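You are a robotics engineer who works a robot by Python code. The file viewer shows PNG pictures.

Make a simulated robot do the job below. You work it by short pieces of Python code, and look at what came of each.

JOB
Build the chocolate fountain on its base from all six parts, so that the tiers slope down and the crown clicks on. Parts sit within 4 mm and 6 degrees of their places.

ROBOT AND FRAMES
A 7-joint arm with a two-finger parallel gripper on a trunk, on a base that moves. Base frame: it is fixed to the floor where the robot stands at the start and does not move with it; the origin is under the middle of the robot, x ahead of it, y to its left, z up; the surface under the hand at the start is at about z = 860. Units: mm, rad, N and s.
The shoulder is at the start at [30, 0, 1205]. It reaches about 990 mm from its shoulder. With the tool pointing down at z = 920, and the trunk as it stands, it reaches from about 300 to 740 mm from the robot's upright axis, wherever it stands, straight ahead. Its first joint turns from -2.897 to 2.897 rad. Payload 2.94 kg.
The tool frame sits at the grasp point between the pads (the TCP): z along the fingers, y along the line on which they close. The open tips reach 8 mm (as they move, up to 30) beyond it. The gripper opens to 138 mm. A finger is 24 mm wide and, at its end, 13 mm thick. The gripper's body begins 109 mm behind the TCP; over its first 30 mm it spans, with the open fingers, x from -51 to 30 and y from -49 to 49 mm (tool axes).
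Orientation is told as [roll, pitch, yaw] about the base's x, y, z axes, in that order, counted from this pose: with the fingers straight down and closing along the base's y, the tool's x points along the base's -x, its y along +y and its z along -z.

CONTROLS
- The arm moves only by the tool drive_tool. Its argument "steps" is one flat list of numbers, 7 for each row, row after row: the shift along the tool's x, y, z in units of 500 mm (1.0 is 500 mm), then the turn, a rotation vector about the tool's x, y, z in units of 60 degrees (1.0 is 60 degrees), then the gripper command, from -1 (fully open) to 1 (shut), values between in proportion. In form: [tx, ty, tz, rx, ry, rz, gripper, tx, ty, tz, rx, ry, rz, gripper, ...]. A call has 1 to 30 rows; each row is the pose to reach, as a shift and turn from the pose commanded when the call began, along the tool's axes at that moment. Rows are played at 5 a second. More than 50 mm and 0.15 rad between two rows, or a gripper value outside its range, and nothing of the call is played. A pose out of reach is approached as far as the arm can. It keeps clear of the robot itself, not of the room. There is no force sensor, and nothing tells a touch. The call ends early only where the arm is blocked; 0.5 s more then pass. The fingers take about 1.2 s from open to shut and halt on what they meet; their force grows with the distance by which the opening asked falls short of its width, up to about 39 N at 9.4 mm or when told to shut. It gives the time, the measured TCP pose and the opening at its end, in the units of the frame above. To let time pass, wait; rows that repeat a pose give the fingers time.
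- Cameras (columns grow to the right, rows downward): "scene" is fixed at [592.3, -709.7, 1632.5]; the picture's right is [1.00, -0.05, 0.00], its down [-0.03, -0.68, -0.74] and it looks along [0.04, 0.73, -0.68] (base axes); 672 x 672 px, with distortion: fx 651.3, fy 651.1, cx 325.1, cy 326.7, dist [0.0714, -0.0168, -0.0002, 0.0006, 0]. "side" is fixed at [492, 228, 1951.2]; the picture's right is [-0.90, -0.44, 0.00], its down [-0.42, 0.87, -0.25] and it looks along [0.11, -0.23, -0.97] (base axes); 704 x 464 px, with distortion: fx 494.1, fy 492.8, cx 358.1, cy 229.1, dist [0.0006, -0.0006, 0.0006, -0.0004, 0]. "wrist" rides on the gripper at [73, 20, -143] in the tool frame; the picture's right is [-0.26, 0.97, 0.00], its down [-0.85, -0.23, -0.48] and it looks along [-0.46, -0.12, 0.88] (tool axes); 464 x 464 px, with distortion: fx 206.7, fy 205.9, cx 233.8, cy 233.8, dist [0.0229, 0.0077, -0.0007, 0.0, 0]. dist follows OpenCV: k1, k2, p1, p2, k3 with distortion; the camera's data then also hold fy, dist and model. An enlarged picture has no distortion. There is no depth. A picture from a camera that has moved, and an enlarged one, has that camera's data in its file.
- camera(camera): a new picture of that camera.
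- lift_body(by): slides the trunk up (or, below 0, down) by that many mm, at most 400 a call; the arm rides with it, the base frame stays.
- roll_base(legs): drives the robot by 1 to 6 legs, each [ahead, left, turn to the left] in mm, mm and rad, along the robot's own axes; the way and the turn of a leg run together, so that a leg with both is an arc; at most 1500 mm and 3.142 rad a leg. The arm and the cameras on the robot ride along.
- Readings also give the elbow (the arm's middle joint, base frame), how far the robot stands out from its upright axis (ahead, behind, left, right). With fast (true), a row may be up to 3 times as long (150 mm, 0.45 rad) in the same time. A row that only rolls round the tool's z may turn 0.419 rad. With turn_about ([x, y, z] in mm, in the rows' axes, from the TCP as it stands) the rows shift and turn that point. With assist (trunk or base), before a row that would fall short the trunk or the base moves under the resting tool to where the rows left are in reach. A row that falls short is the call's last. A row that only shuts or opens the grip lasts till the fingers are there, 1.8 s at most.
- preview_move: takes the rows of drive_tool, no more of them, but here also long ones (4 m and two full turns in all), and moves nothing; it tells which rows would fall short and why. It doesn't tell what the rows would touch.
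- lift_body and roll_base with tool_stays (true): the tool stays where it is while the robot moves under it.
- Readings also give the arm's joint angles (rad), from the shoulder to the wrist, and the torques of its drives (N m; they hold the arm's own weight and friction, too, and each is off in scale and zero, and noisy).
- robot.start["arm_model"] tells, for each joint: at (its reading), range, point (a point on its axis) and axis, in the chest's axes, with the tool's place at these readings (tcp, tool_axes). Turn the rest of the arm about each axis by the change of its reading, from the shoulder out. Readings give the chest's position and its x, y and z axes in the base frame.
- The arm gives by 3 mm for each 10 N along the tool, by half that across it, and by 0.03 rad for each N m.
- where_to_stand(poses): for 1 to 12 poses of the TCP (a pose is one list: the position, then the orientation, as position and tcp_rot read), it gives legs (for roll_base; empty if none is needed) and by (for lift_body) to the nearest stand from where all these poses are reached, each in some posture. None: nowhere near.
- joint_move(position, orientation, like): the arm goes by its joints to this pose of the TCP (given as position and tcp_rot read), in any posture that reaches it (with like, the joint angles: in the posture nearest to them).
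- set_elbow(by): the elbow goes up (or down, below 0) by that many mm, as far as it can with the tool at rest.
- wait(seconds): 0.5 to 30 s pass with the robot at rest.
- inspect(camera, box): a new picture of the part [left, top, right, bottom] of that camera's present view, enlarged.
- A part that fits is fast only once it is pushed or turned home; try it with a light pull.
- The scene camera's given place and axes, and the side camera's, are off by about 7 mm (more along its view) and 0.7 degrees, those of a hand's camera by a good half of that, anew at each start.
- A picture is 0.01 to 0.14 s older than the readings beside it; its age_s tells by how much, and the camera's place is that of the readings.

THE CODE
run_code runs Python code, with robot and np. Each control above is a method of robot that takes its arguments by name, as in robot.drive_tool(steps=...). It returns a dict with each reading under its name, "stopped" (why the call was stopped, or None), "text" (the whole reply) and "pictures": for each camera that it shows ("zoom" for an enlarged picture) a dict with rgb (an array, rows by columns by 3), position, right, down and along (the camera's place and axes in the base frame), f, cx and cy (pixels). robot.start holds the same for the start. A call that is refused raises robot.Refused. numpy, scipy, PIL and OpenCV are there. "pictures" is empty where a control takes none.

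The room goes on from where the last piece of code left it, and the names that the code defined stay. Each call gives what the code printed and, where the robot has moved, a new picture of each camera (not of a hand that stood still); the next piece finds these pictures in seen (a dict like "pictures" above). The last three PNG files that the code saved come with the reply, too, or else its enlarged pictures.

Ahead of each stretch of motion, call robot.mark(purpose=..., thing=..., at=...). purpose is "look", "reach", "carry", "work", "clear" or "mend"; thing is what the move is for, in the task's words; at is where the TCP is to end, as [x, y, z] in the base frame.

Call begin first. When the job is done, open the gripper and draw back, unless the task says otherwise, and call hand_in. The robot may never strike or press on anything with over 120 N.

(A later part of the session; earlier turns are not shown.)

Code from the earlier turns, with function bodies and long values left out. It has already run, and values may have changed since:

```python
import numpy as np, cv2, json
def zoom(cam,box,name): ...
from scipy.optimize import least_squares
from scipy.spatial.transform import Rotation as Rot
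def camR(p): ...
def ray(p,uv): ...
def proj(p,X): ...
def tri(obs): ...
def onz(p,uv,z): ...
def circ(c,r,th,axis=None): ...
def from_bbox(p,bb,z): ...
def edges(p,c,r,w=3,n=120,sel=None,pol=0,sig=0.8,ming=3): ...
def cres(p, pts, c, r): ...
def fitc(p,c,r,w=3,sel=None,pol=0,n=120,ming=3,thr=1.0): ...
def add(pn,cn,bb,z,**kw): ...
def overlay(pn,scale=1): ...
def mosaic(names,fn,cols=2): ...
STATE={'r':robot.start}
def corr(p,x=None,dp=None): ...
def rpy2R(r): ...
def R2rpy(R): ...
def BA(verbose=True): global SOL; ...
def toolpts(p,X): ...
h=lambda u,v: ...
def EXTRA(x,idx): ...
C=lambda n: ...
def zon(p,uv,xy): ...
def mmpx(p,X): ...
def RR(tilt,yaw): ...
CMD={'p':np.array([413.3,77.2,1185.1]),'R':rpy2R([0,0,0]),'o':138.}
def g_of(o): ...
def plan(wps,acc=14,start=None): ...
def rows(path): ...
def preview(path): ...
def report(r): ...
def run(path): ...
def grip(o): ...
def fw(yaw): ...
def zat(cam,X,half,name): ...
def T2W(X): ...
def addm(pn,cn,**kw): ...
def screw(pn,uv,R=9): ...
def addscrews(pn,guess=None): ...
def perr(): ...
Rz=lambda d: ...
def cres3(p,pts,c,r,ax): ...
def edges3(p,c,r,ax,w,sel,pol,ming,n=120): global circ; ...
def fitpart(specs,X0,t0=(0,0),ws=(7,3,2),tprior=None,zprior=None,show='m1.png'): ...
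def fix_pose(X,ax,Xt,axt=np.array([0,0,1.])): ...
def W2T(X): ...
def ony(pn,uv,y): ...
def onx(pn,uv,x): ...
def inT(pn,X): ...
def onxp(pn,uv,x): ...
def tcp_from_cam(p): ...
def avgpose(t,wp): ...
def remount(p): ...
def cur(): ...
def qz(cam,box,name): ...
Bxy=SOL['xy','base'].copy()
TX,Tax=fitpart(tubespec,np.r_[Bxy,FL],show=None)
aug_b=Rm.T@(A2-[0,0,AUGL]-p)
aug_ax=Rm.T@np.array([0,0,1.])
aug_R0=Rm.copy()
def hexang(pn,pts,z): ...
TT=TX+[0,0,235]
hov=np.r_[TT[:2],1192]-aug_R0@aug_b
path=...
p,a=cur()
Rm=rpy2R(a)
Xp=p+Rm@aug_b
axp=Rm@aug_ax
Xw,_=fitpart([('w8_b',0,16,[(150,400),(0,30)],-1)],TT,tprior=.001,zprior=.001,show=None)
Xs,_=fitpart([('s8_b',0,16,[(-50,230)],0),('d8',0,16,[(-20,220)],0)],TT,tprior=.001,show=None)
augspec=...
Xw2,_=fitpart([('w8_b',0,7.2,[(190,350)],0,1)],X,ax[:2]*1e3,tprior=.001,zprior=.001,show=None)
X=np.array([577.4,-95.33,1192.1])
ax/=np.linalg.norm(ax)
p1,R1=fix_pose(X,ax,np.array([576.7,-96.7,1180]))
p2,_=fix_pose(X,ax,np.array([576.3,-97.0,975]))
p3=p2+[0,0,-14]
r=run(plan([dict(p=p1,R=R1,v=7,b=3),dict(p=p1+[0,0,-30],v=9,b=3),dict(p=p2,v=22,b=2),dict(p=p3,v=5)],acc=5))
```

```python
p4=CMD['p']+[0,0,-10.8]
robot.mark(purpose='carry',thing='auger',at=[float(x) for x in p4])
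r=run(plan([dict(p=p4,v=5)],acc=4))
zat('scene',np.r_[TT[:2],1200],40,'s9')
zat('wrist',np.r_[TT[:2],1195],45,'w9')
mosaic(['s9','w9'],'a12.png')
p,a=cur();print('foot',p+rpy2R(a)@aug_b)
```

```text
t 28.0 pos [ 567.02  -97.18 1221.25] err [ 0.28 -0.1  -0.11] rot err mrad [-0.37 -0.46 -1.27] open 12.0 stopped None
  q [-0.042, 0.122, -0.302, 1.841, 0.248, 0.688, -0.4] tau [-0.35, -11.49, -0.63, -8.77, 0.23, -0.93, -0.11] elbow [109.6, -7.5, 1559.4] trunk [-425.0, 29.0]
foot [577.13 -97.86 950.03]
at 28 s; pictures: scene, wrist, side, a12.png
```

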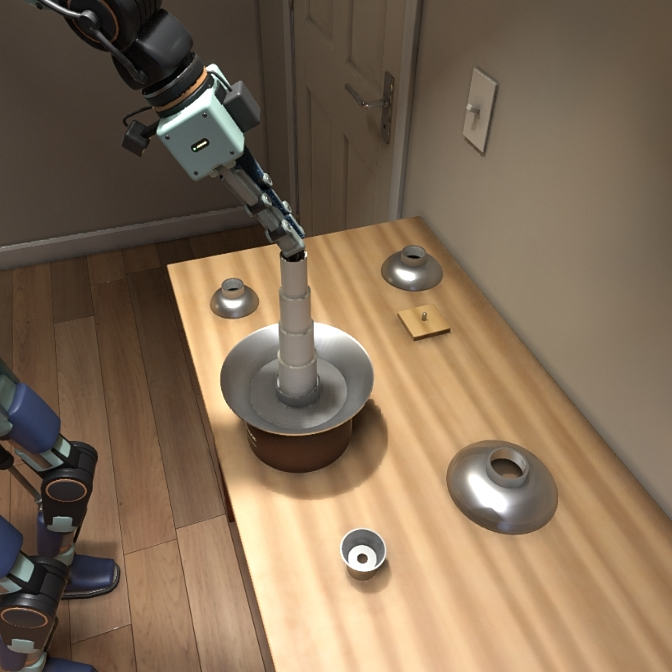

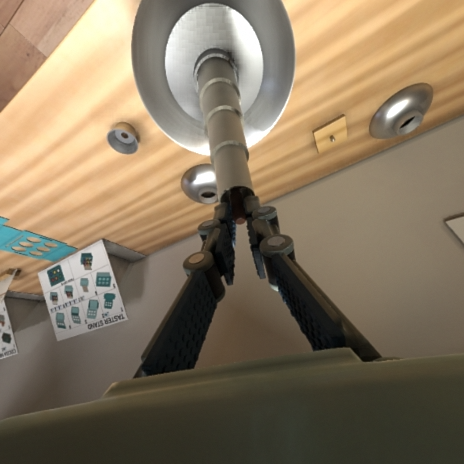

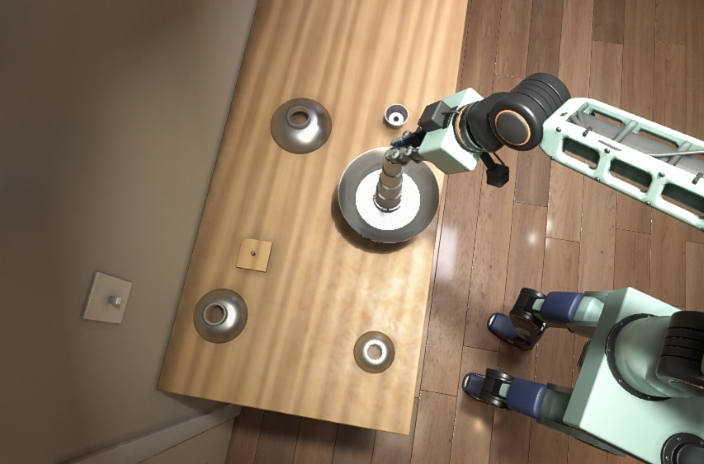

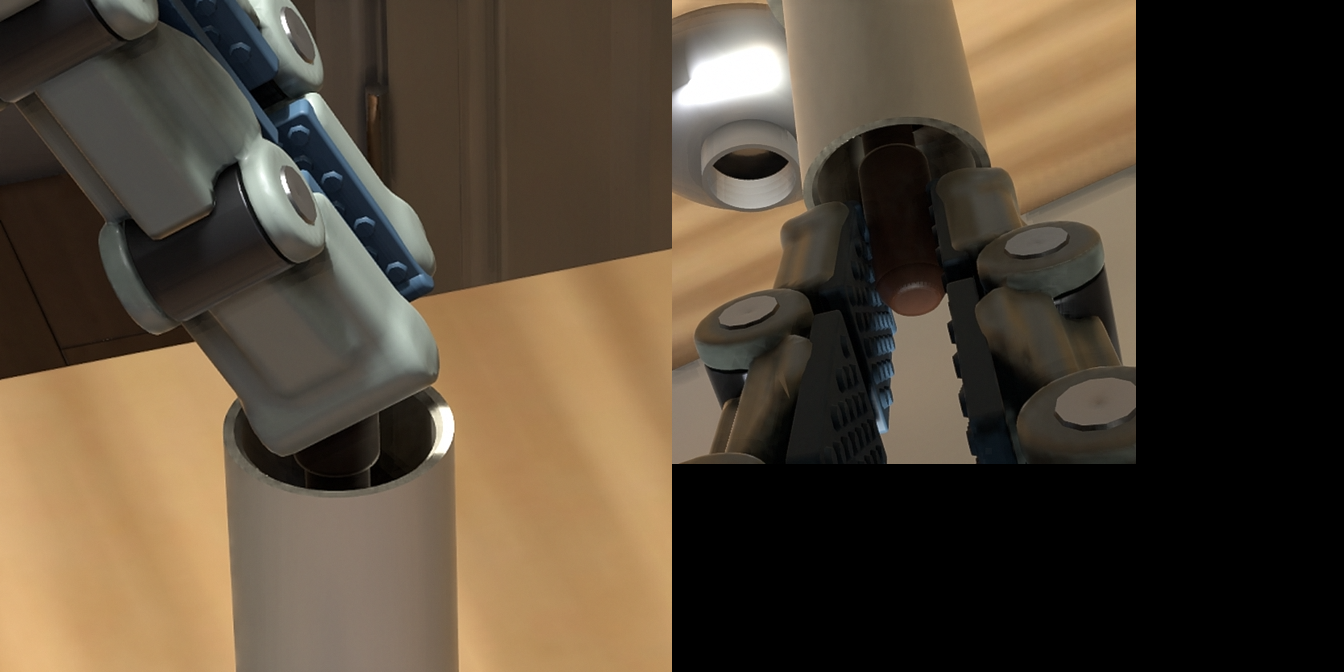

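```python
AM=robot.start['arm_model']
JP=np.array(AM['point']);JA=np.array(AM['axis']);JA/=np.linalg.norm(JA,axis=1)[:,None];Q0=np.array(AM['at'])
def fk(q,chest=np.array([0,0,1205.])):
    R=np.eye(3);t=np.zeros(3);pts=[]
    for i in range(7):
        pts.append(R@JP[i]+t)
        D=Rot.from_rotvec(JA[i]*(q[i]-Q0[i])).as_matrix()
        t=t+R@(JP[i]-D@JP[i]);R=R@D
    return R@np.array(AM['tcp'])+t+chest,R@np.array(AM['tool_axes']).T,np.array(pts)+chest
def ik(p,R,q0,q3):
    def f(q):
        a,b,_=fk(q);return np.r_[a-p,300*Rot.from_matrix(b@R.T).as_rotvec(),100*(q[2]-q3)]
    s=least_squares(f,q0);return s.x,np.linalg.norm(s.fun[:6])
print(fk(STATE['r']['joint angles'])[0],cur()[0])
def seg(a,b,n=12): return a+(b-a)*np.linspace(0,1,n)[:,None]
OBS={'tower':[(Bxy,16,950,1185),(Bxy,6,1185,1208),(Bxy,27,950,1130)],'bowl':[(Bxy,105,860,986)],'crown':[(SOL['xy','crown'],28,860,900)]}
def dcyl(P,c,r,z0,z1):
    dr=np.maximum(np.linalg.norm(P[:,:2]-c,axis=1)-r,0);dz=np.maximum(np.maximum(P[:,2]-z1,z0-P[:,2]),0);return np.hypot(dr,dz)
def clear(path,q3s=(-.4,0,.4),held=None,step=1):
    q=np.array(STATE['r']['joint angles']);qs={s:q.copy() for s in q3s}
    for p,R,o in path[::step]:
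        best={};miss=0
        for s in q3s:
            qs[s],e=ik(p,R,qs[s],s);miss=max(miss,e);_,_,J=fk(qs[s])
            T=lambda X:p+np.array(X,float)@R.T
            parts={'fore':(seg(J[4],J[5]),62),'wrist':(seg(J[5],T([0,0,-190])),55),'body':(np.vstack([seg(T([x,y,-175]),T([x,y,-115]),4) for x in(-41,20) for y in(-39,0,39)]),12),
              'cam':(T([[78,21,-152]]),28),'fing':(np.vstack([seg(T([x,y*(o/2+8),22]),T([x,y*(o/2+14),-100]),14) for x in (-6,6) for y in(-1,1)]),9)}
            if held is not None: parts['held']=(T(held),0)
            for k,(P,r) in parts.items():
                for on,cs in OBS.items():
                    d=min(dcyl(P,*c).min() for c in cs)-r
                    if d<best.get(k,(1e9,))[0]: best[k]=(round(d),on)
        print(np.round(p),'miss %.0f'%miss,best,np.round(qs[q3s[len(q3s)//2]],2))
# collar heights
for n,pn,uv,uv2 in (('large','s_large',(372,352),(345,199)),('mid','s_mid',(345,317),(340,244)),('small','s_small',(322,362),(325,293))):
    xy=SOL['xy',n];z,r=SOL['zr',n+'_i'];q=C(pn)
    def hit(uv,r,far):
        d=ray(q,uv)[0];o=q['position'];f=o[:2]-xy;a=d[:2]@d[:2];b=f@d[:2];t=(-b+(1 if far else -1)*np.sqrt(b*b-a*(f@f-r*r)))/a;return (o+t*d)[2]
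    print(n,'top',z,'outer junction',hit(uv,r+3,False),'inner bottom',hit(uv2,r,True))
def tier_grasp(n,tilt,yaw,depth=15.5):
    R=RR(tilt,yaw);return np.r_[SOL['xy',n],SOL['zr',n+'_i'][0]-depth]-R@[12,0,28.]+0*fw(yaw),R
for tilt,yaw in ((45,10),(45,20),(50,25),(45,28),(50,32)):
    g,R=tier_grasp('large',tilt,yaw);print(tilt,yaw);clear([(g,R,75)])
```

```text
[ 567.36  -97.05 1222.36] [ 567.02  -97.18 1221.25]
large top 909.9468570607294 outer junction 892.1278307436588 inner bottom 888.876413841254
mid top 905.9938948341353 outer junction 888.7108301051594 inner bottom 884.8806811999689
small top 901.9451774094994 outer junction 884.0692122378705 inner bottom 880.7895381896838
45 10
[ 842. -205.  923.] miss 0 {'fore': (3, 'tower'), 'wrist': (54, 'bowl'), 'body': (56, 'bowl'), 'cam': (22, 'bowl'), 'fing': (83, 'bowl')} [ 0.37  1.28 -0.    0.87  0.94  0.47 -1.29]
45 20
[ 843. -207.  923.] miss 0 {'fore': (28, 'tower'), 'wrist': (72, 'bowl'), 'body': (69, 'bowl'), 'cam': (48, 'bowl'), 'fing': (85, 'bowl')} [ 0.41  1.38 -0.    0.65  0.88  0.68 -1.34]
50 25
[ 841. -209.  922.] miss 0 {'fore': (46, 'tower'), 'wrist': (73, 'bowl'), 'body': (70, 'bowl'), 'cam': (40, 'crown'), 'fing': (83, 'bowl')} [ 0.45  1.43 -0.    0.61  1.03  0.76 -1.54]
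45 28
[ 844. -209.  923.] miss 2 {'fore': (48, 'tower'), 'wrist': (88, 'bowl'), 'body': (83, 'bowl'), 'cam': (54, 'crown'), 'fing': (90, 'bowl')} [ 0.43  1.6   0.    0.19  0.76  0.96 -1.25]
50 32
[ 842. -211.  922.] miss 5 {'fore': (64, 'tower'), 'wrist': (90, 'bowl'), 'body': (86, 'bowl'), 'cam': (35, 'crown'), 'fing': (90, 'bowl')} [ 0.47  1.63  0.    0.19  0.9   0.98 -1.41]
at 28 s; pictures: none, as the robot has not moved
```

```python
gL,RL=tier_grasp('large',50,25)
preL=gL-RL[:,2]*50
p0=CMD['p'].copy();z0=CMD['R'][:,2].copy()
st=dict(p=p0,R=CMD['R'],o=36)
wps=[dict(p=p0-z0*45,b=25,v=28),dict(p=[650,-230,1215],R=RR(40,14),o=60,b=90),dict(p=preL-RL[:,2]*30+[0,0,25],R=RL,o=78,b=30),dict(p=preL,v=22)]
path=plan(wps,acc=12,start=st)
clear(path);print(len(path));preview(path+[(gL,RL,78)])
```

```text
[ 564.  -97. 1226.] miss 0 {'fore': (229, 'tower'), 'wrist': (154, 'tower'), 'body': (123, 'tower'), 'cam': (160, 'tower'), 'fing': (11, 'tower')} [ 0.24  0.11 -0.    1.84  0.18  0.69 -0.35]
[ 556.  -97. 1241.] miss 0 {'fore': (246, 'tower'), 'wrist': (171, 'tower'), 'body': (140, 'tower'), 'cam': (175, 'tower'), 'fing': (17, 'tower')} [ 0.24  0.07 -0.    1.84  0.18  0.73 -0.35]
[ 557. -113. 1255.] miss 0 {'fore': (258, 'tower'), 'wrist': (183, 'tower'), 'body': (151, 'tower'), 'cam': (182, 'tower'), 'fing': (19, 'tower')} [ 0.29  0.07 -0.    1.81  0.24  0.76 -0.46]
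[ 580. -142. 1245.] miss 0 {'fore': (242, 'tower'), 'wrist': (168, 'tower'), 'body': (131, 'tower'), 'cam': (160, 'tower'), 'fing': (10, 'tower')} [ 0.37  0.15 -0.    1.75  0.37  0.74 -0.66]
[ 605. -173. 1234.] miss 0 {'fore': (230, 'tower'), 'wrist': (160, 'tower'), 'body': (117, 'tower'), 'cam': (147, 'tower'), 'fing': (37, 'tower')} [ 0.44  0.25 -0.    1.68  0.5   0.74 -0.87]
[ 631. -200. 1218.] miss 0 {'fore': (218, 'tower'), 'wrist': (153, 'tower'), 'body': (110, 'tower'), 'cam': (139, 'tower'), 'fing': (61, 'tower')} [ 0.49  0.35  0.    1.6   0.62  0.75 -1.05]
[ 657. -219. 1193.] miss 0 {'fore': (203, 'tower'), 'wrist': (144, 'tower'), 'body': (106, 'tower'), 'cam': (134, 'tower'), 'fing': (80, 'tower')} [ 0.52  0.47 -0.    1.52  0.72  0.75 -1.21]
[ 681. -229. 1163.] miss 0 {'fore': (185, 'tower'), 'wrist': (135, 'tower'), 'body': (104, 'tower'), 'cam': (127, 'tower'), 'fing': (91, 'tower')} [ 0.53  0.57  0.    1.46  0.82  0.74 -1.34]
[ 704. -232. 1129.] miss 0 {'fore': (165, 'tower'), 'wrist': (125, 'tower'), 'body': (103, 'tower'), 'cam': (124, 'tower'), 'fing': (97, 'tower')} [ 0.53  0.68 -0.    1.4   0.91  0.73 -1.45]
[ 725. -233. 1095.] miss 0 {'fore': (145, 'tower'), 'wrist': (118, 'tower'), 'body': (105, 'tower'), 'cam': (118, 'tower'), 'fing': (99, 'tower')} [ 0.53  0.78  0.    1.34  0.99  0.72 -1.55]
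[ 747. -234. 1060.] miss 0 {'fore': (126, 'tower'), 'wrist': (122, 'tower'), 'body': (113, 'tower'), 'cam': (113, 'bowl'), 'fing': (91, 'bowl')} [ 0.53  0.89  0.    1.25  1.05  0.73 -1.63]
[ 768. -234. 1026.] miss 0 {'fore': (108, 'tower'), 'wrist': (123, 'tower'), 'body': (105, 'bowl'), 'cam': (88, 'bowl'), 'fing': (85, 'bowl')} [ 0.52  1.01 -0.    1.14  1.1   0.75 -1.69]
[ 786. -233.  996.] miss 0 {'fore': (93, 'tower'), 'wrist': (115, 'bowl'), 'body': (86, 'bowl'), 'cam': (73, 'bowl'), 'fing': (79, 'bowl')} [ 0.51  1.12 -0.    1.02  1.12  0.76 -1.71]
[ 797. -230.  974.] miss 0 {'fore': (80, 'tower'), 'wrist': (99, 'bowl'), 'body': (76, 'bowl'), 'cam': (64, 'bowl'), 'fing': (73, 'bowl')} [ 0.5   1.19  0.    0.95  1.12  0.76 -1.71]
[ 804. -226.  959.] miss 0 {'fore': (72, 'tower'), 'wrist': (89, 'bowl'), 'body': (71, 'bowl'), 'cam': (61, 'bowl'), 'fing': (69, 'bowl')} [ 0.49  1.23 -0.    0.91  1.12  0.75 -1.7 ]
[ 806. -225.  954.] miss 0 {'fore': (69, 'tower'), 'wrist': (86, 'bowl'), 'body': (70, 'bowl'), 'cam': (60, 'bowl'), 'fing': (68, 'bowl')} [ 0.49  1.25 -0.    0.89  1.12  0.75 -1.7 ]
16
every row is in reach
at 28 s; pictures: scene, wrist, side
```

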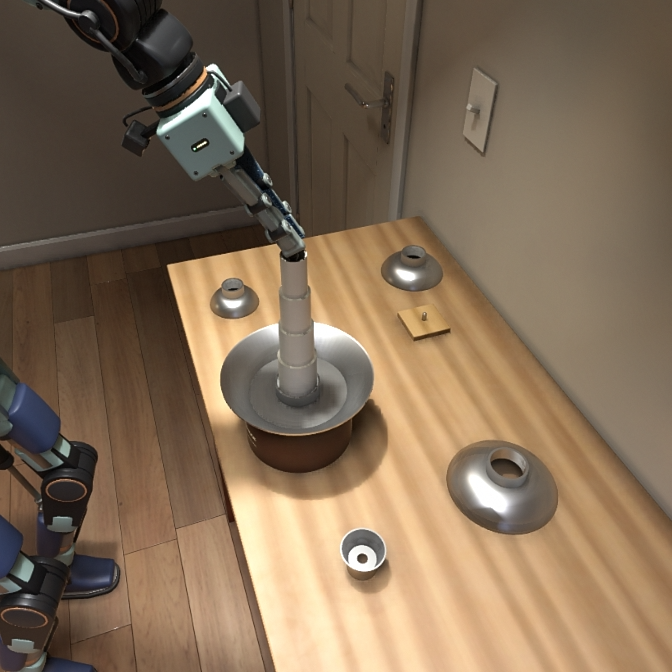

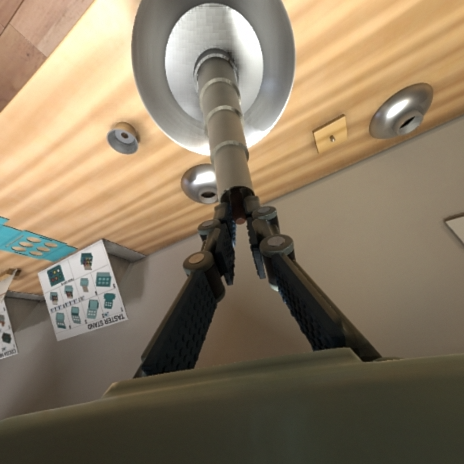

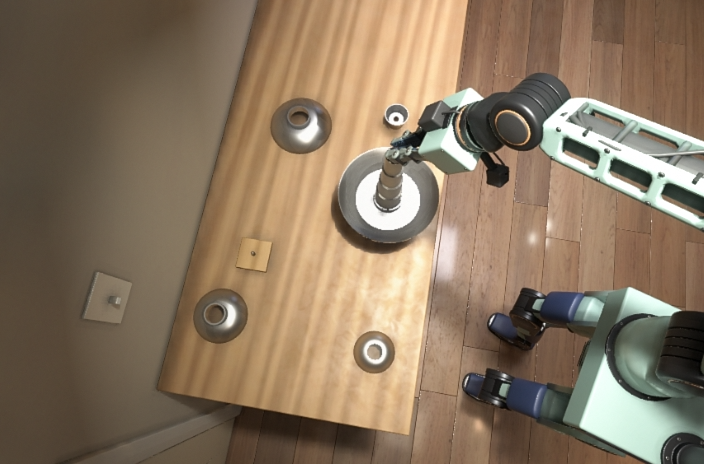

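```python
robot.mark(purpose='clear',thing='auger',at=[float(x) for x in p0-z0*58])
r=run(grip(36))
wps=[dict(p=p0-z0*58,b=25,v=28),dict(p=[645,-235,1230],R=RR(40,14),o=60,b=90),dict(p=preL-RL[:,2]*30+[0,0,25],R=RL,o=78,b=30),dict(p=preL,v=22)]
path=plan(wps,acc=12)
robot.mark(purpose='reach',thing='large tier',at=[float(x) for x in preL])
r=run(path)
cL=np.r_[SOL['xy','large'],905]
zat('wrist',cL,55,'w10');zat('scene',np.r_[TT[:2],1195],35,'s10_top');zat('side',np.r_[TT[:2],1195],25,'d10_top')
zat('scene',cL,70,'s10')
mosaic(['w10','s10','s10_top','d10_top'],'a13.png')
```

```text
t 28.8 pos [ 566.94  -97.18 1221.27] err [ 0.2  -0.09 -0.09] rot err mrad [-0.35 -1.6  -1.24] open 35.5 stopped None
  q [-0.042, 0.122, -0.302, 1.841, 0.248, 0.688, -0.4] tau [-0.56, -12.0, -1.09, -8.65, 0.19, -0.77, -0.12] elbow [109.6, -7.5, 1559.4] trunk [-425.0, 29.0]
t 32.5 pos [ 806.27 -225.33  953.39] err [-0.11  0.03 -0.38] rot err mrad [ 0.82  2.26 -2.43] open 77.6 stopped None
  q [0.464, 1.244, -0.058, 0.894, 1.18, 0.77, -1.705] tau [-0.29, -25.53, 0.26, -7.99, 1.04, 0.12, -0.15] elbow [343.7, -157.5, 1288.3] trunk [-425.0, 29.0]
at 33 s; pictures: scene, wrist, side, a13.png
```

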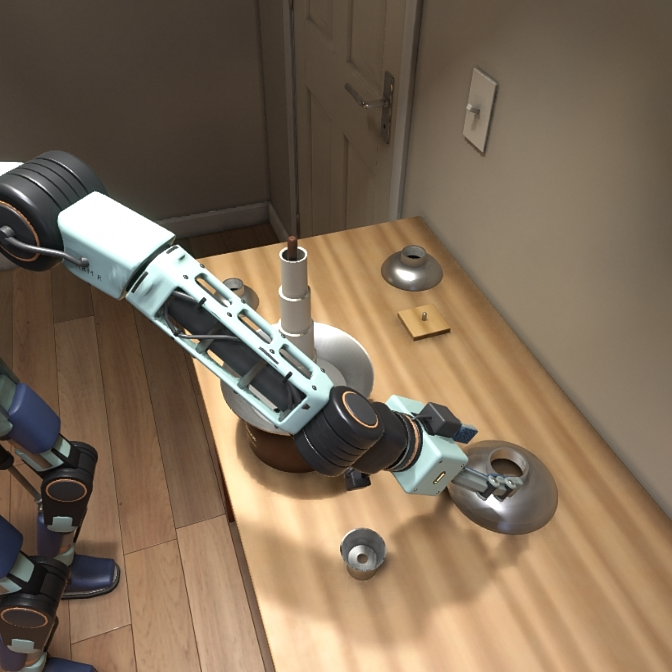

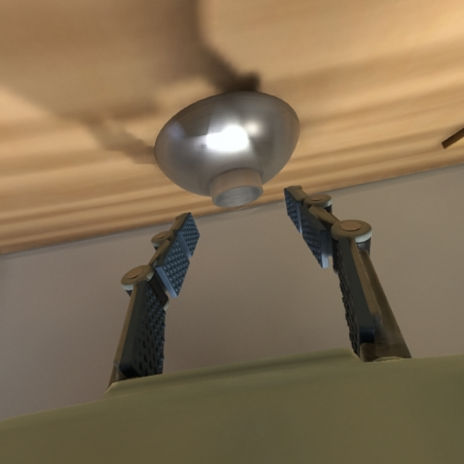

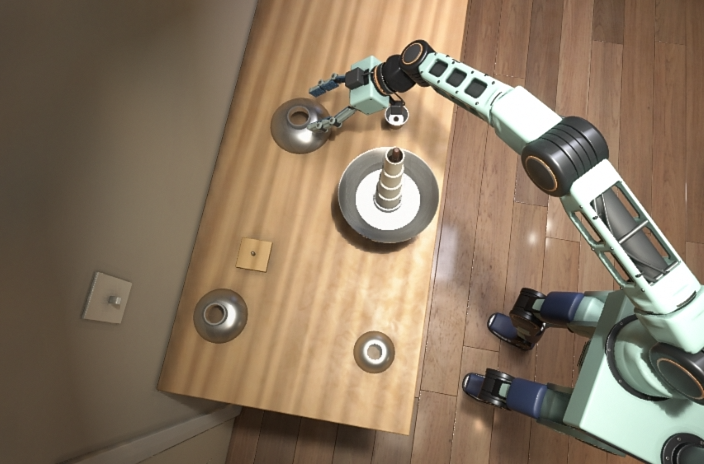

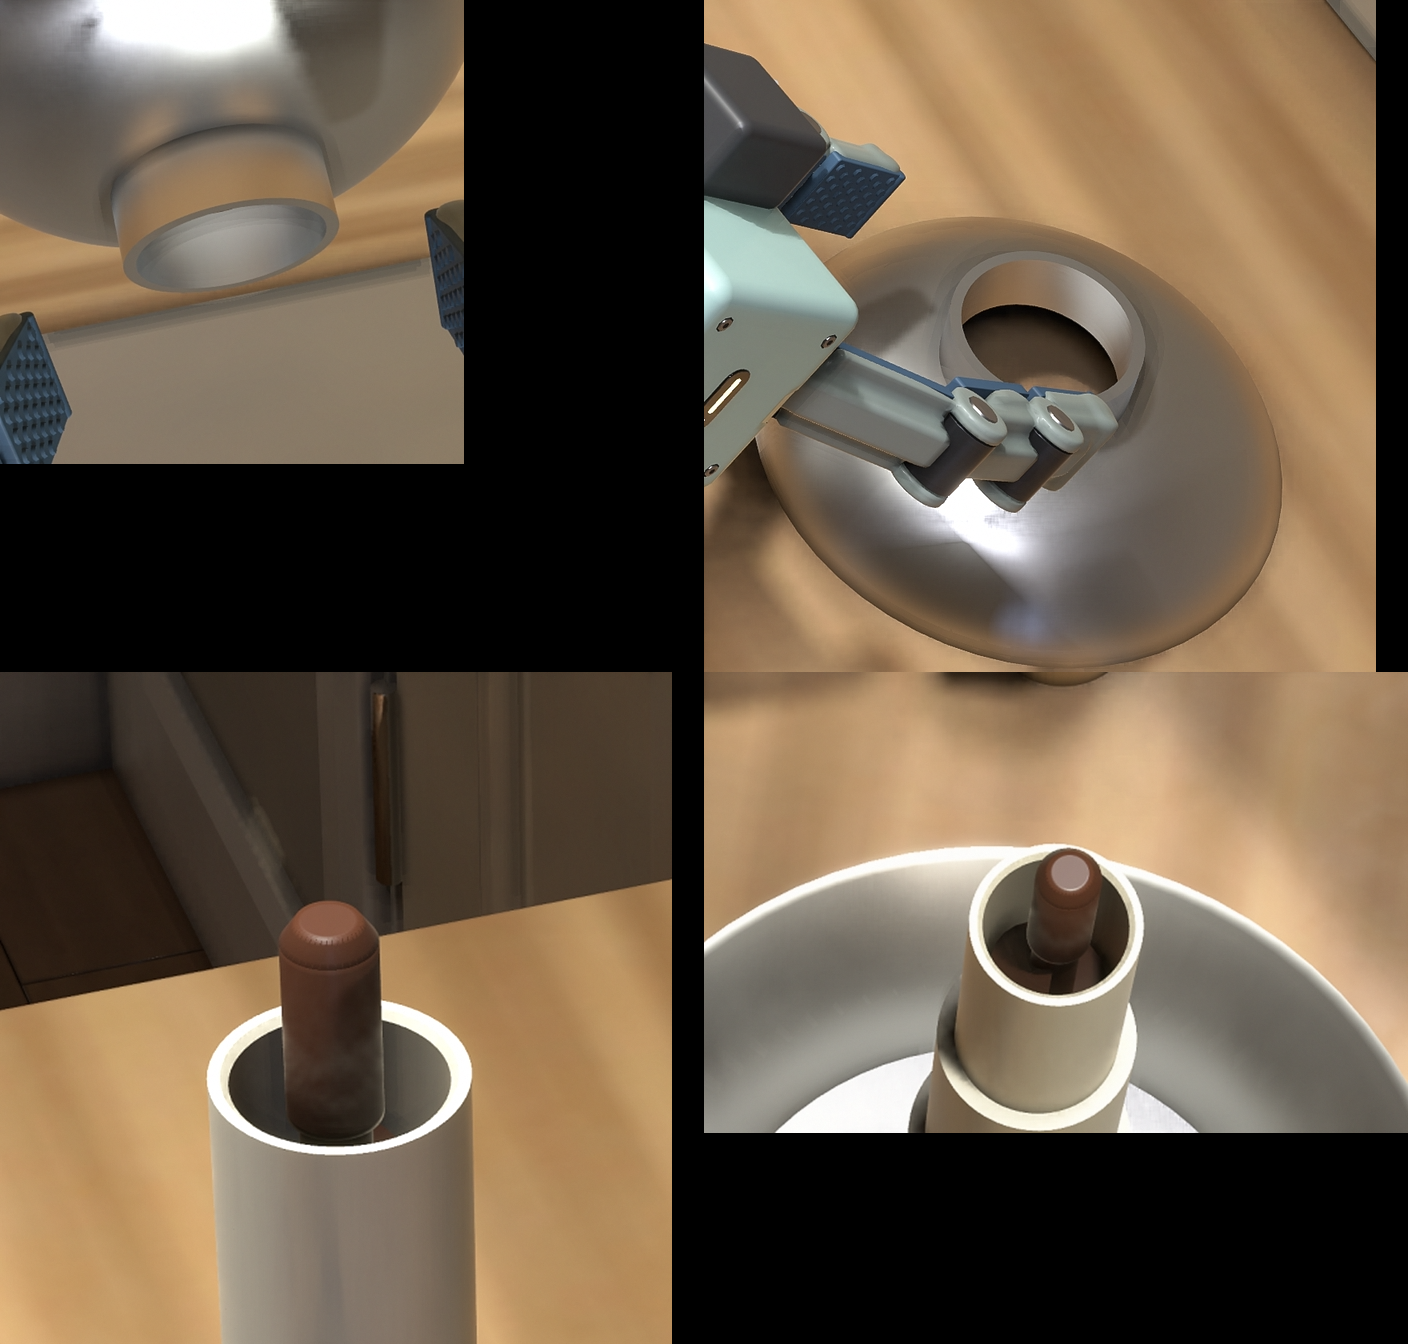

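```python
print('auger top',tri([(C('s10_top'),(328.5,921-672)),(C('d10_top'),(1069.5-704,873.5-672))]))
TT2,_=fitpart([('s10_top',0,16,None,-1),('d10_top',0,16,[(-30,200)],-1)],TT,tprior=.001,show=None,ws=(4,2))
topL=np.r_[SOL['xy','large'],SOL['zr','large_i'][0]]
Xw,_=fitpart([('w10',0,26.5,[(-20,200)],0,1),('w10',0,23.45,None,0,1)],topL,tprior=.001,zprior=.02,show=None,ws=(4,2))
print('wrist - fixed',Xw-topL)
def goto_meas(goal,R,o,v=20,acc=8,gain=1.0):
    ep,er=perr()
    return run(plan([dict(p=goal-ep*gain,R=Rot.from_rotvec(-er*gain*.7).as_matrix()@R,o=o,v=v)],acc=acc))
if np.linalg.norm((Xw-topL))<2.5:
    robot.mark(purpose='reach',thing='large tier',at=[float(x) for x in gL])
    r=goto_meas(gL,RL,68,gain=.6)
    print('miss',RL.T@(cur()[0]-gL),cur()[0]-gL)
    if np.linalg.norm(cur()[0]-gL)<2.2: r=run(grip(0))
    zat('wrist',cL,60,'w11');zat('scene',cL,70,'s11');zat('side',cL,40,'d11')
    mosaic(['w11','s11','d11'],'a14.png')
```

```text
auger top (array([ 576.18,  -96.99, 1207.38]), array([0.2, 0.2]))
   ('s10_top', 0, 16) n 105 105 mean -0.08 sd 0.19
   ('d10_top', 0, 16) n 78 78 mean -0.16 sd 0.38
origin [ 576.87  -96.63 1184.75] lean mrad [-0. -0.]
   ('w10', 0, 26.5) n 86 87 mean -0.03 sd 0.25
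   ('w10', 0, 23.45) n 118 120 mean 0.05 sd 0.17
origin [ 854.73 -203.83  909.01] lean mrad [0. 0.]
wrist - fixed [ 1.19 -0.46 -0.94]
t 33.9 pos [ 840.82 -209.63  921.79] err [-0.34 -0.45 -0.08] rot err mrad [ 2.23 -0.1  -0.28] open 68.1 stopped None
  q [0.421, 1.428, -0.091, 0.607, 1.134, 0.789, -1.562] tau [-0.5, -26.43, 0.2, -8.1, 1.12, -0.08, -0.16] elbow [358.2, -151.3, 1220.7] trunk [-425.0, 29.0]
miss [ 0.17 -0.3  -0.44] [-0.28 -0.46  0.15]
t 35.0 pos [ 840.76 -209.73  921.74] err [-0.4  -0.55 -0.12] rot err mrad [ 2.61 -1.4  -1.44] open 52.5 stopped None
  q [0.421, 1.428, -0.091, 0.611, 1.134, 0.785, -1.564] tau [-0.45, -25.74, -0.19, -8.87, 1.07, 0.15, -0.12] elbow [358.4, -149.2, 1221.4] trunk [-425.0, 29.0]
at 35 s; pictures: scene, wrist, side, a14.png
```

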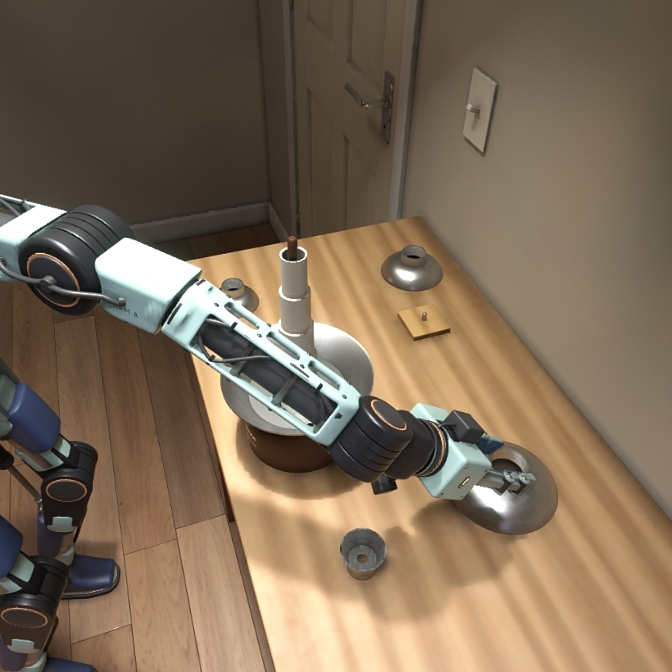

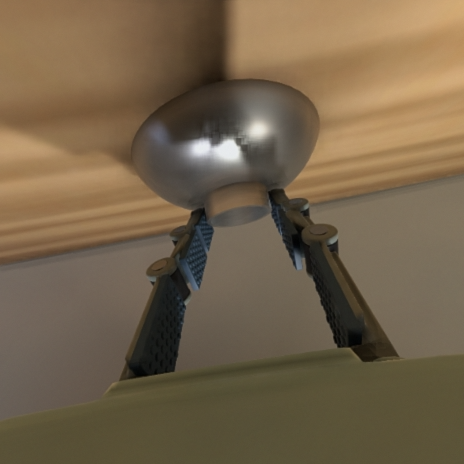

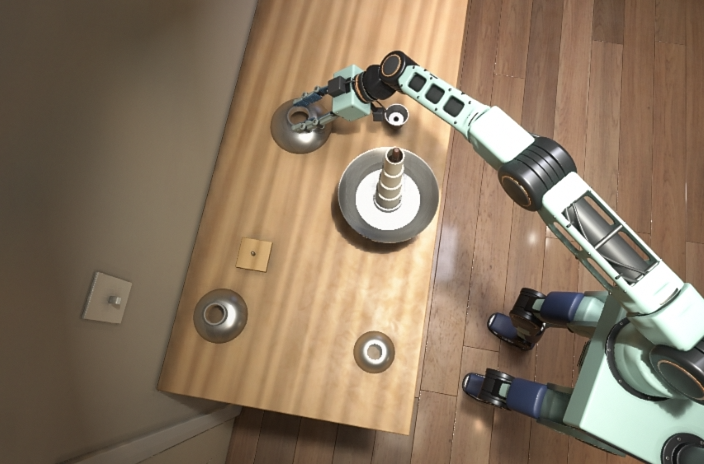

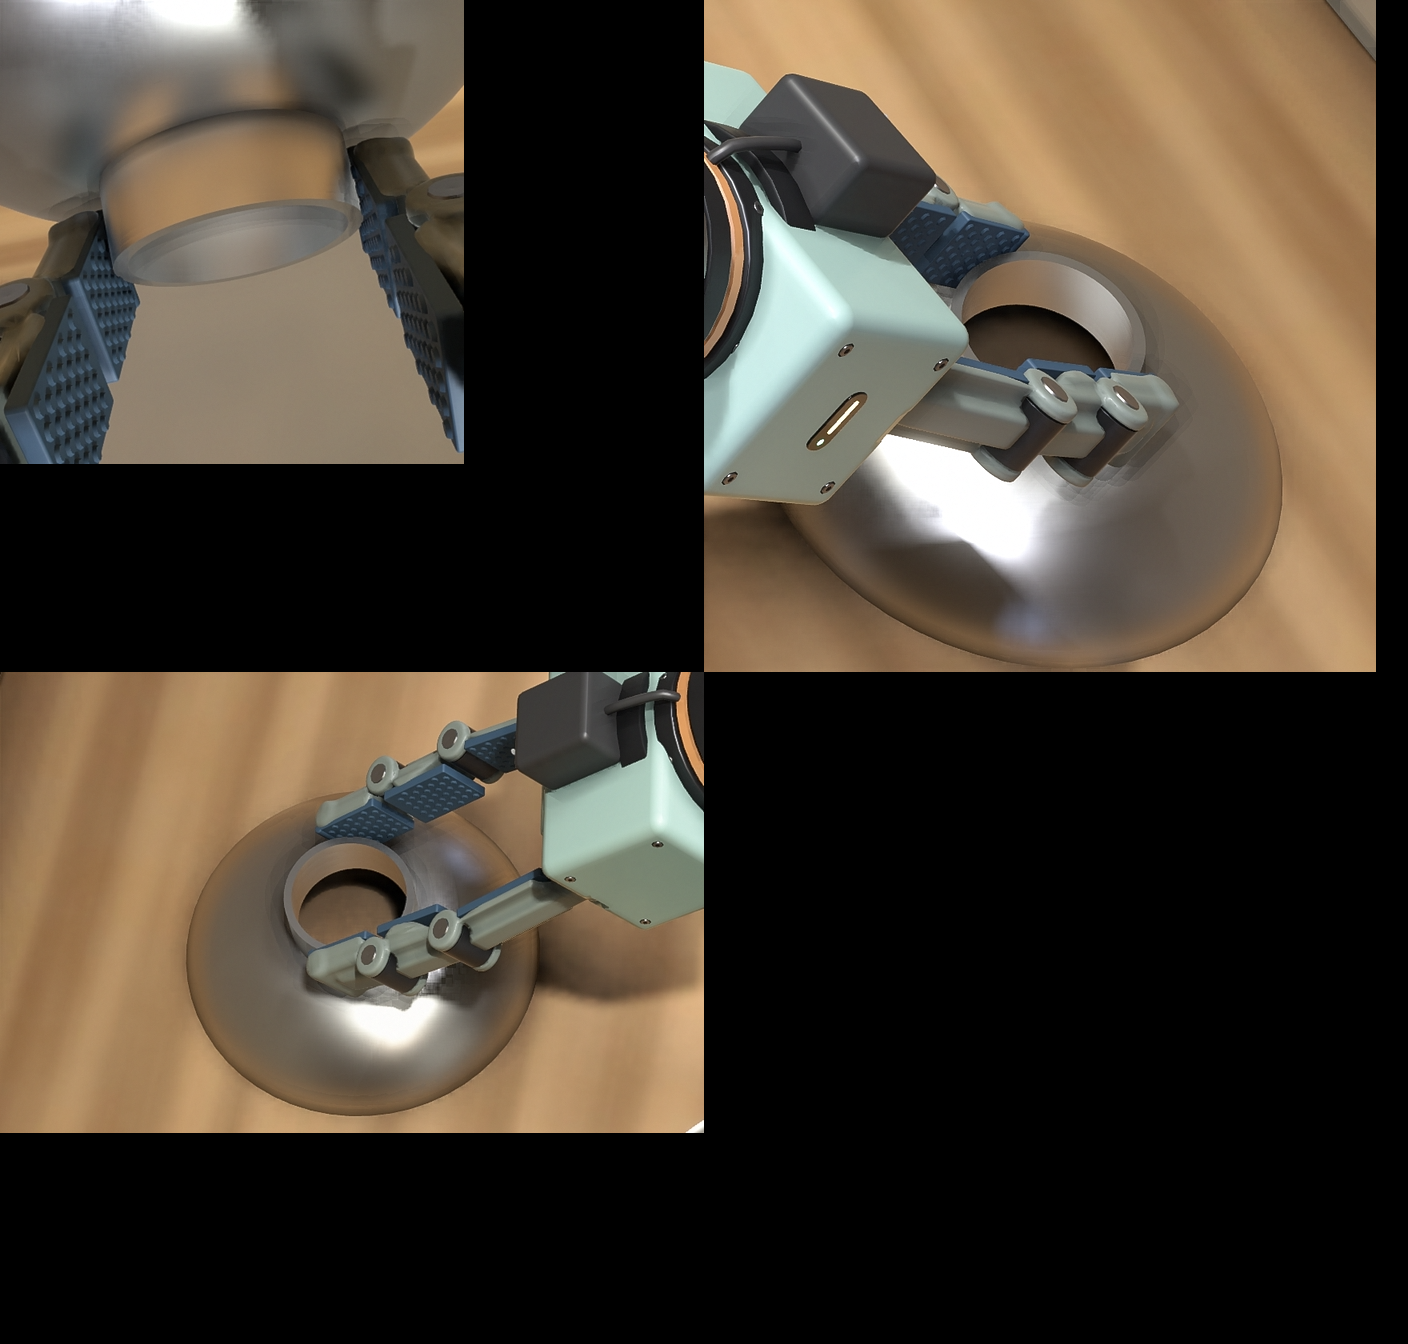

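```python
def take(top,Rrim,H):
    p,a=cur();Rm=rpy2R(a)
    th=np.linspace(0,2*np.pi,48,endpoint=False)
    return dict(top=Rm.T@(top-p),ax=Rm.T@[0,0,1.],rim=(circ(top-[0,0,H],Rrim,th)-p)@Rm,Rm=Rm,Rc=CMD['R'].copy())
HL=take(topL,75,50)
Txy=TT[:2].copy()
def over(Hd,dyaw,ztop):
    return np.r_[Txy,ztop]-Rz(dyaw)@Hd['Rm']@Hd['top'],Rz(dyaw)@Hd['Rc']
hi,Rh=over(HL,-25,1285);lo,_=over(HL,-25,1075+21+7)
p0=CMD['p'].copy()
wps=[dict(p=p0+[-8,0,60],b=35,v=30),dict(p=[745,-215,1200],R=Rz(-6)@CMD['R'],b=90),dict(p=hi+[75,-55,8],R=Rz(-19)@CMD['R'],b=50),dict(p=hi,R=Rh,b=22,v=30),dict(p=lo+[0,0,60],v=24,b=5),dict(p=lo,v=16)]
path=plan(wps,acc=10)
clear(path,held=HL['rim'],q3s=(-.3,0,.3));print(len(path));preview(path)
```

```text
[ 841. -209.  927.] miss 0 {'fore': (53, 'tower'), 'wrist': (75, 'bowl'), 'body': (71, 'bowl'), 'cam': (44, 'crown'), 'fing': (115, 'bowl'), 'held': (117, 'bowl')} [ 0.45  1.41 -0.    0.62  1.03  0.76 -1.54]
[ 839. -209.  941.] miss 0 {'fore': (54, 'tower'), 'wrist': (81, 'bowl'), 'body': (75, 'bowl'), 'cam': (56, 'crown'), 'fing': (114, 'bowl'), 'held': (115, 'bowl')} [ 0.45  1.37 -0.    0.67  1.03  0.76 -1.55]
[ 835. -209.  964.] miss 0 {'fore': (57, 'tower'), 'wrist': (94, 'bowl'), 'body': (83, 'bowl'), 'cam': (60, 'bowl'), 'fing': (116, 'bowl'), 'held': (112, 'bowl')} [ 0.45  1.31 -0.    0.73  1.03  0.76 -1.55]
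[ 827. -210.  996.] miss 0 {'fore': (68, 'tower'), 'wrist': (113, 'bowl'), 'body': (94, 'bowl'), 'cam': (66, 'bowl'), 'fing': (123, 'bowl'), 'held': (104, 'bowl')} [ 0.45  1.21 -0.    0.84  1.04  0.76 -1.56]
[ 813. -211. 1033.] miss 0 {'fore': (85, 'tower'), 'wrist': (120, 'tower'), 'body': (114, 'bowl'), 'cam': (84, 'bowl'), 'fing': (134, 'bowl'), 'held': (91, 'bowl')} [ 0.46  1.09  0.    0.97  1.05  0.74 -1.56]
[ 797. -212. 1071.] miss 0 {'fore': (103, 'tower'), 'wrist': (120, 'tower'), 'body': (118, 'tower'), 'cam': (110, 'bowl'), 'fing': (146, 'bowl'), 'held': (81, 'bowl')} [ 0.47  0.98 -0.    1.07  1.04  0.74 -1.55]
[ 782. -213. 1108.] miss 0 {'fore': (125, 'tower'), 'wrist': (118, 'tower'), 'body': (117, 'tower'), 'cam': (109, 'tower'), 'fing': (151, 'tower'), 'held': (89, 'bowl')} [ 0.48  0.88 -0.    1.15  1.02  0.74 -1.51]
[ 766. -212. 1146.] miss 0 {'fore': (146, 'tower'), 'wrist': (124, 'tower'), 'body': (113, 'tower'), 'cam': (112, 'tower'), 'fing': (146, 'tower'), 'held': (110, 'bowl')} [ 0.49  0.79 -0.    1.22  1.    0.75 -1.47]
[ 747. -209. 1181.] miss 0 {'fore': (166, 'tower'), 'wrist': (127, 'tower'), 'body': (109, 'tower'), 'cam': (106, 'tower'), 'fing': (139, 'tower'), 'held': (111, 'tower')} [ 0.49  0.68 -0.    1.3   0.97  0.74 -1.42]
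[ 725. -201. 1214.] miss 0 {'fore': (182, 'tower'), 'wrist': (134, 'tower'), 'body': (105, 'tower'), 'cam': (105, 'tower'), 'fing': (132, 'tower'), 'held': (91, 'tower')} [ 0.48  0.57  0.    1.4   0.95  0.72 -1.36]
[ 700. -188. 1244.] miss 0 {'fore': (199, 'tower'), 'wrist': (144, 'tower'), 'body': (107, 'tower'), 'cam': (106, 'tower'), 'fing': (121, 'tower'), 'held': (72, 'tower')} [ 0.47  0.44  0.    1.5   0.91  0.68 -1.29]
[ 673. -173. 1270.] miss 0 {'fore': (219, 'tower'), 'wrist': (158, 'tower'), 'body': (119, 'tower'), 'cam': (117, 'tower'), 'fing': (111, 'tower'), 'held': (48, 'tower')} [ 0.45  0.32  0.    1.61  0.86  0.63 -1.19]
[ 645. -156. 1292.] miss 0 {'fore': (240, 'tower'), 'wrist': (174, 'tower'), 'body': (136, 'tower'), 'cam': (135, 'tower'), 'fing': (100, 'tower'), 'held': (29, 'tower')} [ 0.42  0.2   0.    1.71  0.8   0.59 -1.08]
[ 618. -137. 1301.] miss 0 {'fore': (254, 'tower'), 'wrist': (186, 'tower'), 'body': (149, 'tower'), 'cam': (152, 'tower'), 'fing': (84, 'tower'), 'held': (31, 'tower')} [ 0.38  0.1  -0.    1.81  0.74  0.53 -0.98]
[ 594. -120. 1300.] miss 0 {'fore': (264, 'tower'), 'wrist': (193, 'tower'), 'body': (158, 'tower'), 'cam': (166, 'tower'), 'fing': (69, 'tower'), 'held': (43, 'tower')} [ 0.35  0.01 -0.    1.92  0.69  0.48 -0.89]
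[ 571. -103. 1296.] miss 0 {'fore': (273, 'tower'), 'wrist': (200, 'tower'), 'body': (165, 'tower'), 'cam': (180, 'tower'), 'fing': (60, 'tower'), 'held': (64, 'tower')} [ 0.31 -0.07  0.    2.01  0.63  0.42 -0.8 ]
[ 563.  -97. 1274.] miss 0 {'fore': (262, 'tower'), 'wrist': (188, 'tower'), 'body': (153, 'tower'), 'cam': (176, 'tower'), 'fing': (39, 'tower'), 'held': (65, 'tower')} [ 0.29 -0.08 -0.    2.08  0.68  0.36 -0.84]
[ 563.  -97. 1251.] miss 0 {'fore': (245, 'tower'), 'wrist': (170, 'tower'), 'body': (137, 'tower'), 'cam': (165, 'tower'), 'fing': (15, 'tower'), 'held': (58, 'tower')} [ 0.29 -0.05  0.    2.13  0.82  0.3  -0.99]
[ 563.  -97. 1228.] miss 0 {'fore': (229, 'tower'), 'wrist': (154, 'tower'), 'body': (122, 'tower'), 'cam': (156, 'tower'), 'fing': (-7, 'tower'), 'held': (58, 'tower')} [ 0.29 -0.02  0.    2.17  1.02  0.26 -1.2 ]
[ 563.  -97. 1205.] miss 0 {'fore': (214, 'tower'), 'wrist': (139, 'tower'), 'body': (110, 'tower'), 'cam': (147, 'tower'), 'fing': (-8, 'tower'), 'held': (49, 'tower')} [ 0.29  0.01  0.    2.21  1.28  0.23 -1.47]
[ 563.  -97. 1181.] miss 0 {'fore': (200, 'tower'), 'wrist': (126, 'tower'), 'body': (93, 'tower'), 'cam': (141, 'tower'), 'fing': (-9, 'tower'), 'held': (47, 'tower')} [ 0.29  0.05 -0.    2.24  1.6   0.22 -1.79]
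[ 563.  -97. 1164.] miss 0 {'fore': (191, 'tower'), 'wrist': (117, 'tower'), 'body': (81, 'tower'), 'cam': (138, 'tower'), 'fing': (-9, 'tower'), 'held': (47, 'tower')} [ 0.29  0.09  0.    2.26  1.84  0.23 -2.03]
[ 563.  -97. 1149.] miss 0 {'fore': (183, 'tower'), 'wrist': (111, 'tower'), 'body': (71, 'tower'), 'cam': (136, 'tower'), 'fing': (-9, 'tower'), 'held': (47, 'tower')} [ 0.29  0.12 -0.    2.28  2.03  0.25 -2.23]
[ 563.  -97. 1133.] miss 0 {'fore': (176, 'tower'), 'wrist': (104, 'tower'), 'body': (64, 'tower'), 'cam': (132, 'tower'), 'fing': (-9, 'tower'), 'held': (47, 'tower')} [ 0.29  0.15 -0.    2.3   2.19  0.27 -2.4 ]
[ 563.  -97. 1119.] miss 0 {'fore': (171, 'tower'), 'wrist': (99, 'tower'), 'body': (59, 'tower'), 'cam': (129, 'tower'), 'fing': (-9, 'tower'), 'held': (47, 'tower')} [ 0.29  0.18 -0.    2.31  2.3   0.3  -2.52]
[ 563.  -97. 1115.] miss 0 {'fore': (169, 'tower'), 'wrist': (97, 'tower'), 'body': (57, 'tower'), 'cam': (128, 'tower'), 'fing': (-9, 'tower'), 'held': (47, 'tower')} [ 0.29  0.2   0.    2.31  2.34  0.31 -2.55]
26
every row is in reach
at 35 s; pictures: scene, wrist, side
```

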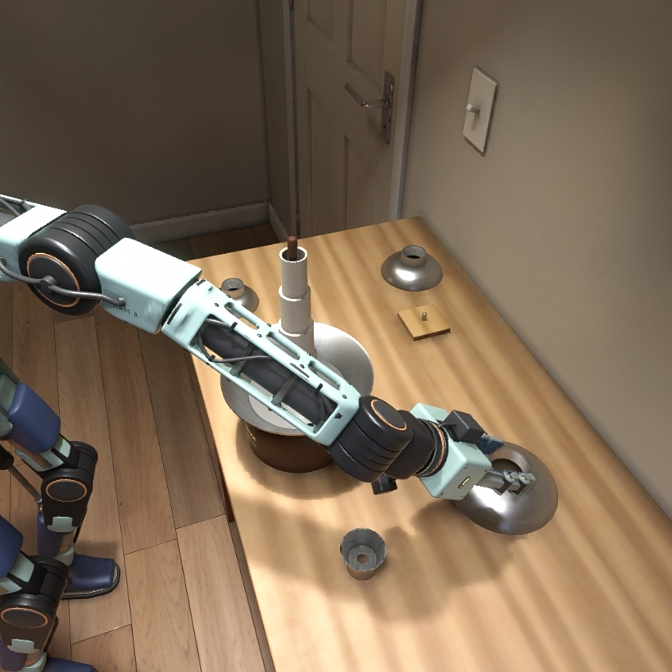

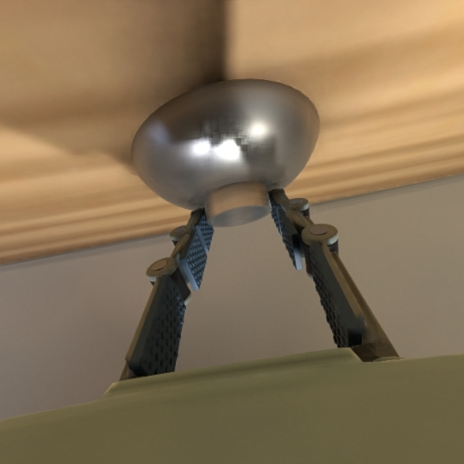

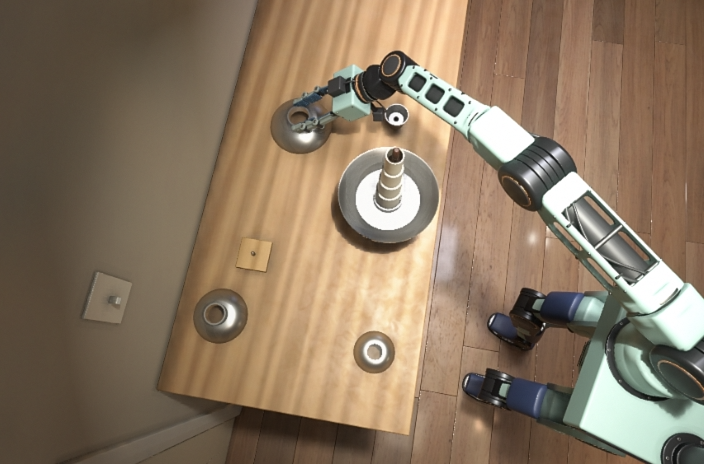

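```python
for dy in (0,-8):
    pp=[over(HL,dy,z)+(53,) for z in (1285,1230,1170,1103,1041)]
    clear(pp,q3s=(-.3,0,.3))
```

```text
[ 564. -103. 1297.] miss 0 {'fore': (279, 'tower'), 'wrist': (206, 'tower'), 'body': (171, 'tower'), 'cam': (188, 'tower'), 'fing': (67, 'tower')} [ 0.51  0.06 -0.    1.87  0.95  0.87 -1.46]
[ 564. -103. 1242.] miss 0 {'fore': (238, 'tower'), 'wrist': (163, 'tower'), 'body': (130, 'tower'), 'cam': (161, 'tower'), 'fing': (23, 'tower')} [ 0.51  0.11 -0.    1.98  1.07  0.78 -1.64]
[ 564. -103. 1182.] miss 0 {'fore': (200, 'tower'), 'wrist': (126, 'tower'), 'body': (93, 'tower'), 'cam': (141, 'tower'), 'fing': (9, 'tower')} [ 0.51  0.19  0.    2.07  1.24  0.71 -1.87]
[ 564. -103. 1115.] miss 0 {'fore': (169, 'tower'), 'wrist': (97, 'tower'), 'body': (57, 'tower'), 'cam': (128, 'tower'), 'fing': (-2, 'tower')} [ 0.51  0.32 -0.    2.13  1.47  0.67 -2.16]
[ 564. -103. 1053.] miss 0 {'fore': (148, 'tower'), 'wrist': (84, 'tower'), 'body': (44, 'tower'), 'cam': (101, 'bowl'), 'fing': (-2, 'tower')} [ 0.51  0.46  0.    2.16  1.68  0.67 -2.43]
[ 563. -101. 1297.] miss 0 {'fore': (279, 'tower'), 'wrist': (206, 'tower'), 'body': (171, 'tower'), 'cam': (188, 'tower'), 'fing': (67, 'tower')} [ 0.45 -0.01  0.    1.94  0.92  0.72 -1.32]
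[ 563. -101. 1242.] miss 0 {'fore': (238, 'tower'), 'wrist': (163, 'tower'), 'body': (130, 'tower'), 'cam': (161, 'tower'), 'fing': (23, 'tower')} [ 0.45  0.05 -0.    2.05  1.09  0.63 -1.54]
[ 563. -101. 1182.] miss 0 {'fore': (200, 'tower'), 'wrist': (126, 'tower'), 'body': (93, 'tower'), 'cam': (141, 'tower'), 'fing': (9, 'tower')} [ 0.45  0.14  0.    2.14  1.33  0.57 -1.83]
[ 563. -101. 1115.] miss 0 {'fore': (169, 'tower'), 'wrist': (97, 'tower'), 'body': (57, 'tower'), 'cam': (128, 'tower'), 'fing': (-2, 'tower')} [ 0.45  0.27  0.    2.21  1.65  0.55 -2.21]
[ 563. -101. 1053.] miss 0 {'fore': (148, 'tower'), 'wrist': (84, 'tower'), 'body': (44, 'tower'), 'cam': (101, 'bowl'), 'fing': (-2, 'tower')} [ 0.45  0.42  0.    2.24  1.93  0.59 -2.53]
at 35 s; pictures: none, as the robot has not moved
```

```python
hi,Rh=over(HL,0,1285);lo,_=over(HL,0,1075+21+7)
wps=[dict(p=p0+[-8,0,60],b=35,v=30),dict(p=[740,-210,1200],b=90),dict(p=hi+[75,-50,8],b=50),dict(p=hi,b=20,v=28),dict(p=lo+[0,0,60],v=22,b=5),dict(p=lo,v=15)]
path=plan(wps,acc=10)
clear(path[8:19],held=HL['rim'],q3s=(-.3,.3),step=2)
r=preview(path)
if 'every row' in r['text']:
    robot.mark(purpose='carry',thing='large tier',at=[float(x) for x in lo])
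    r=run(path)
    zat('scene',np.r_[Txy,1085],75,'s12');zat('side',np.r_[Txy,1085],48,'d12');zat('wrist',np.r_[Txy,1100],70,'w12')
    zat('scene',np.r_[Txy,1170],40,'s12t')
    mosaic(['s12','d12','s12t','w12'],'a15.png')
```

```text
[ 739. -204. 1188.] miss 0 {'fore': (182, 'tower'), 'wrist': (139, 'tower'), 'body': (114, 'tower'), 'cam': (120, 'tower'), 'fing': (140, 'tower'), 'held': (100, 'tower')} [ 0.69  0.72  0.3   1.24  0.72  0.77 -1.37]
[ 690. -182. 1252.] miss 0 {'fore': (223, 'tower'), 'wrist': (163, 'tower'), 'body': (122, 'tower'), 'cam': (132, 'tower'), 'fing': (120, 'tower'), 'held': (58, 'tower')} [ 0.73  0.51  0.3   1.4   0.75  0.82 -1.35]
[ 635. -150. 1297.] miss 0 {'fore': (260, 'tower'), 'wrist': (192, 'tower'), 'body': (151, 'tower'), 'cam': (160, 'tower'), 'fing': (91, 'tower'), 'held': (27, 'tower')} [ 0.76  0.3   0.3   1.58  0.8   0.86 -1.35]
[ 586. -117. 1299.] miss 0 {'fore': (273, 'tower'), 'wrist': (201, 'tower'), 'body': (166, 'tower'), 'cam': (178, 'tower'), 'fing': (65, 'tower'), 'held': (52, 'tower')} [ 0.78  0.13  0.3   1.78  0.89  0.85 -1.41]
[ 564. -103. 1267.] miss 0 {'fore': (256, 'tower'), 'wrist': (182, 'tower'), 'body': (148, 'tower'), 'cam': (172, 'tower'), 'fing': (31, 'tower'), 'held': (62, 'tower')} [ 0.79  0.09  0.3   1.93  0.98  0.8  -1.54]
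[ 564. -103. 1223.] miss 0 {'fore': (226, 'tower'), 'wrist': (151, 'tower'), 'body': (119, 'tower'), 'cam': (154, 'tower'), 'fing': (-7, 'tower'), 'held': (57, 'tower')} [ 0.78  0.14  0.3   2.01  1.08  0.73 -1.68]
every row is in reach
t 40.5 pos [ 563.79 -104.24 1113.03] err [-0.28 -1.35 -1.77] rot err mrad [2.83 3.05 3.06] open 52.5 stopped None
  q [0.394, 0.321, -0.129, 2.126, 1.478, 0.714, -2.159] tau [-0.88, -13.75, -0.64, -6.91, 0.98, 0.89, -0.19] elbow [162.0, -60.2, 1535.8] trunk [-425.0, 29.0]
at 41 s; pictures: scene, wrist, side, a15.png
```

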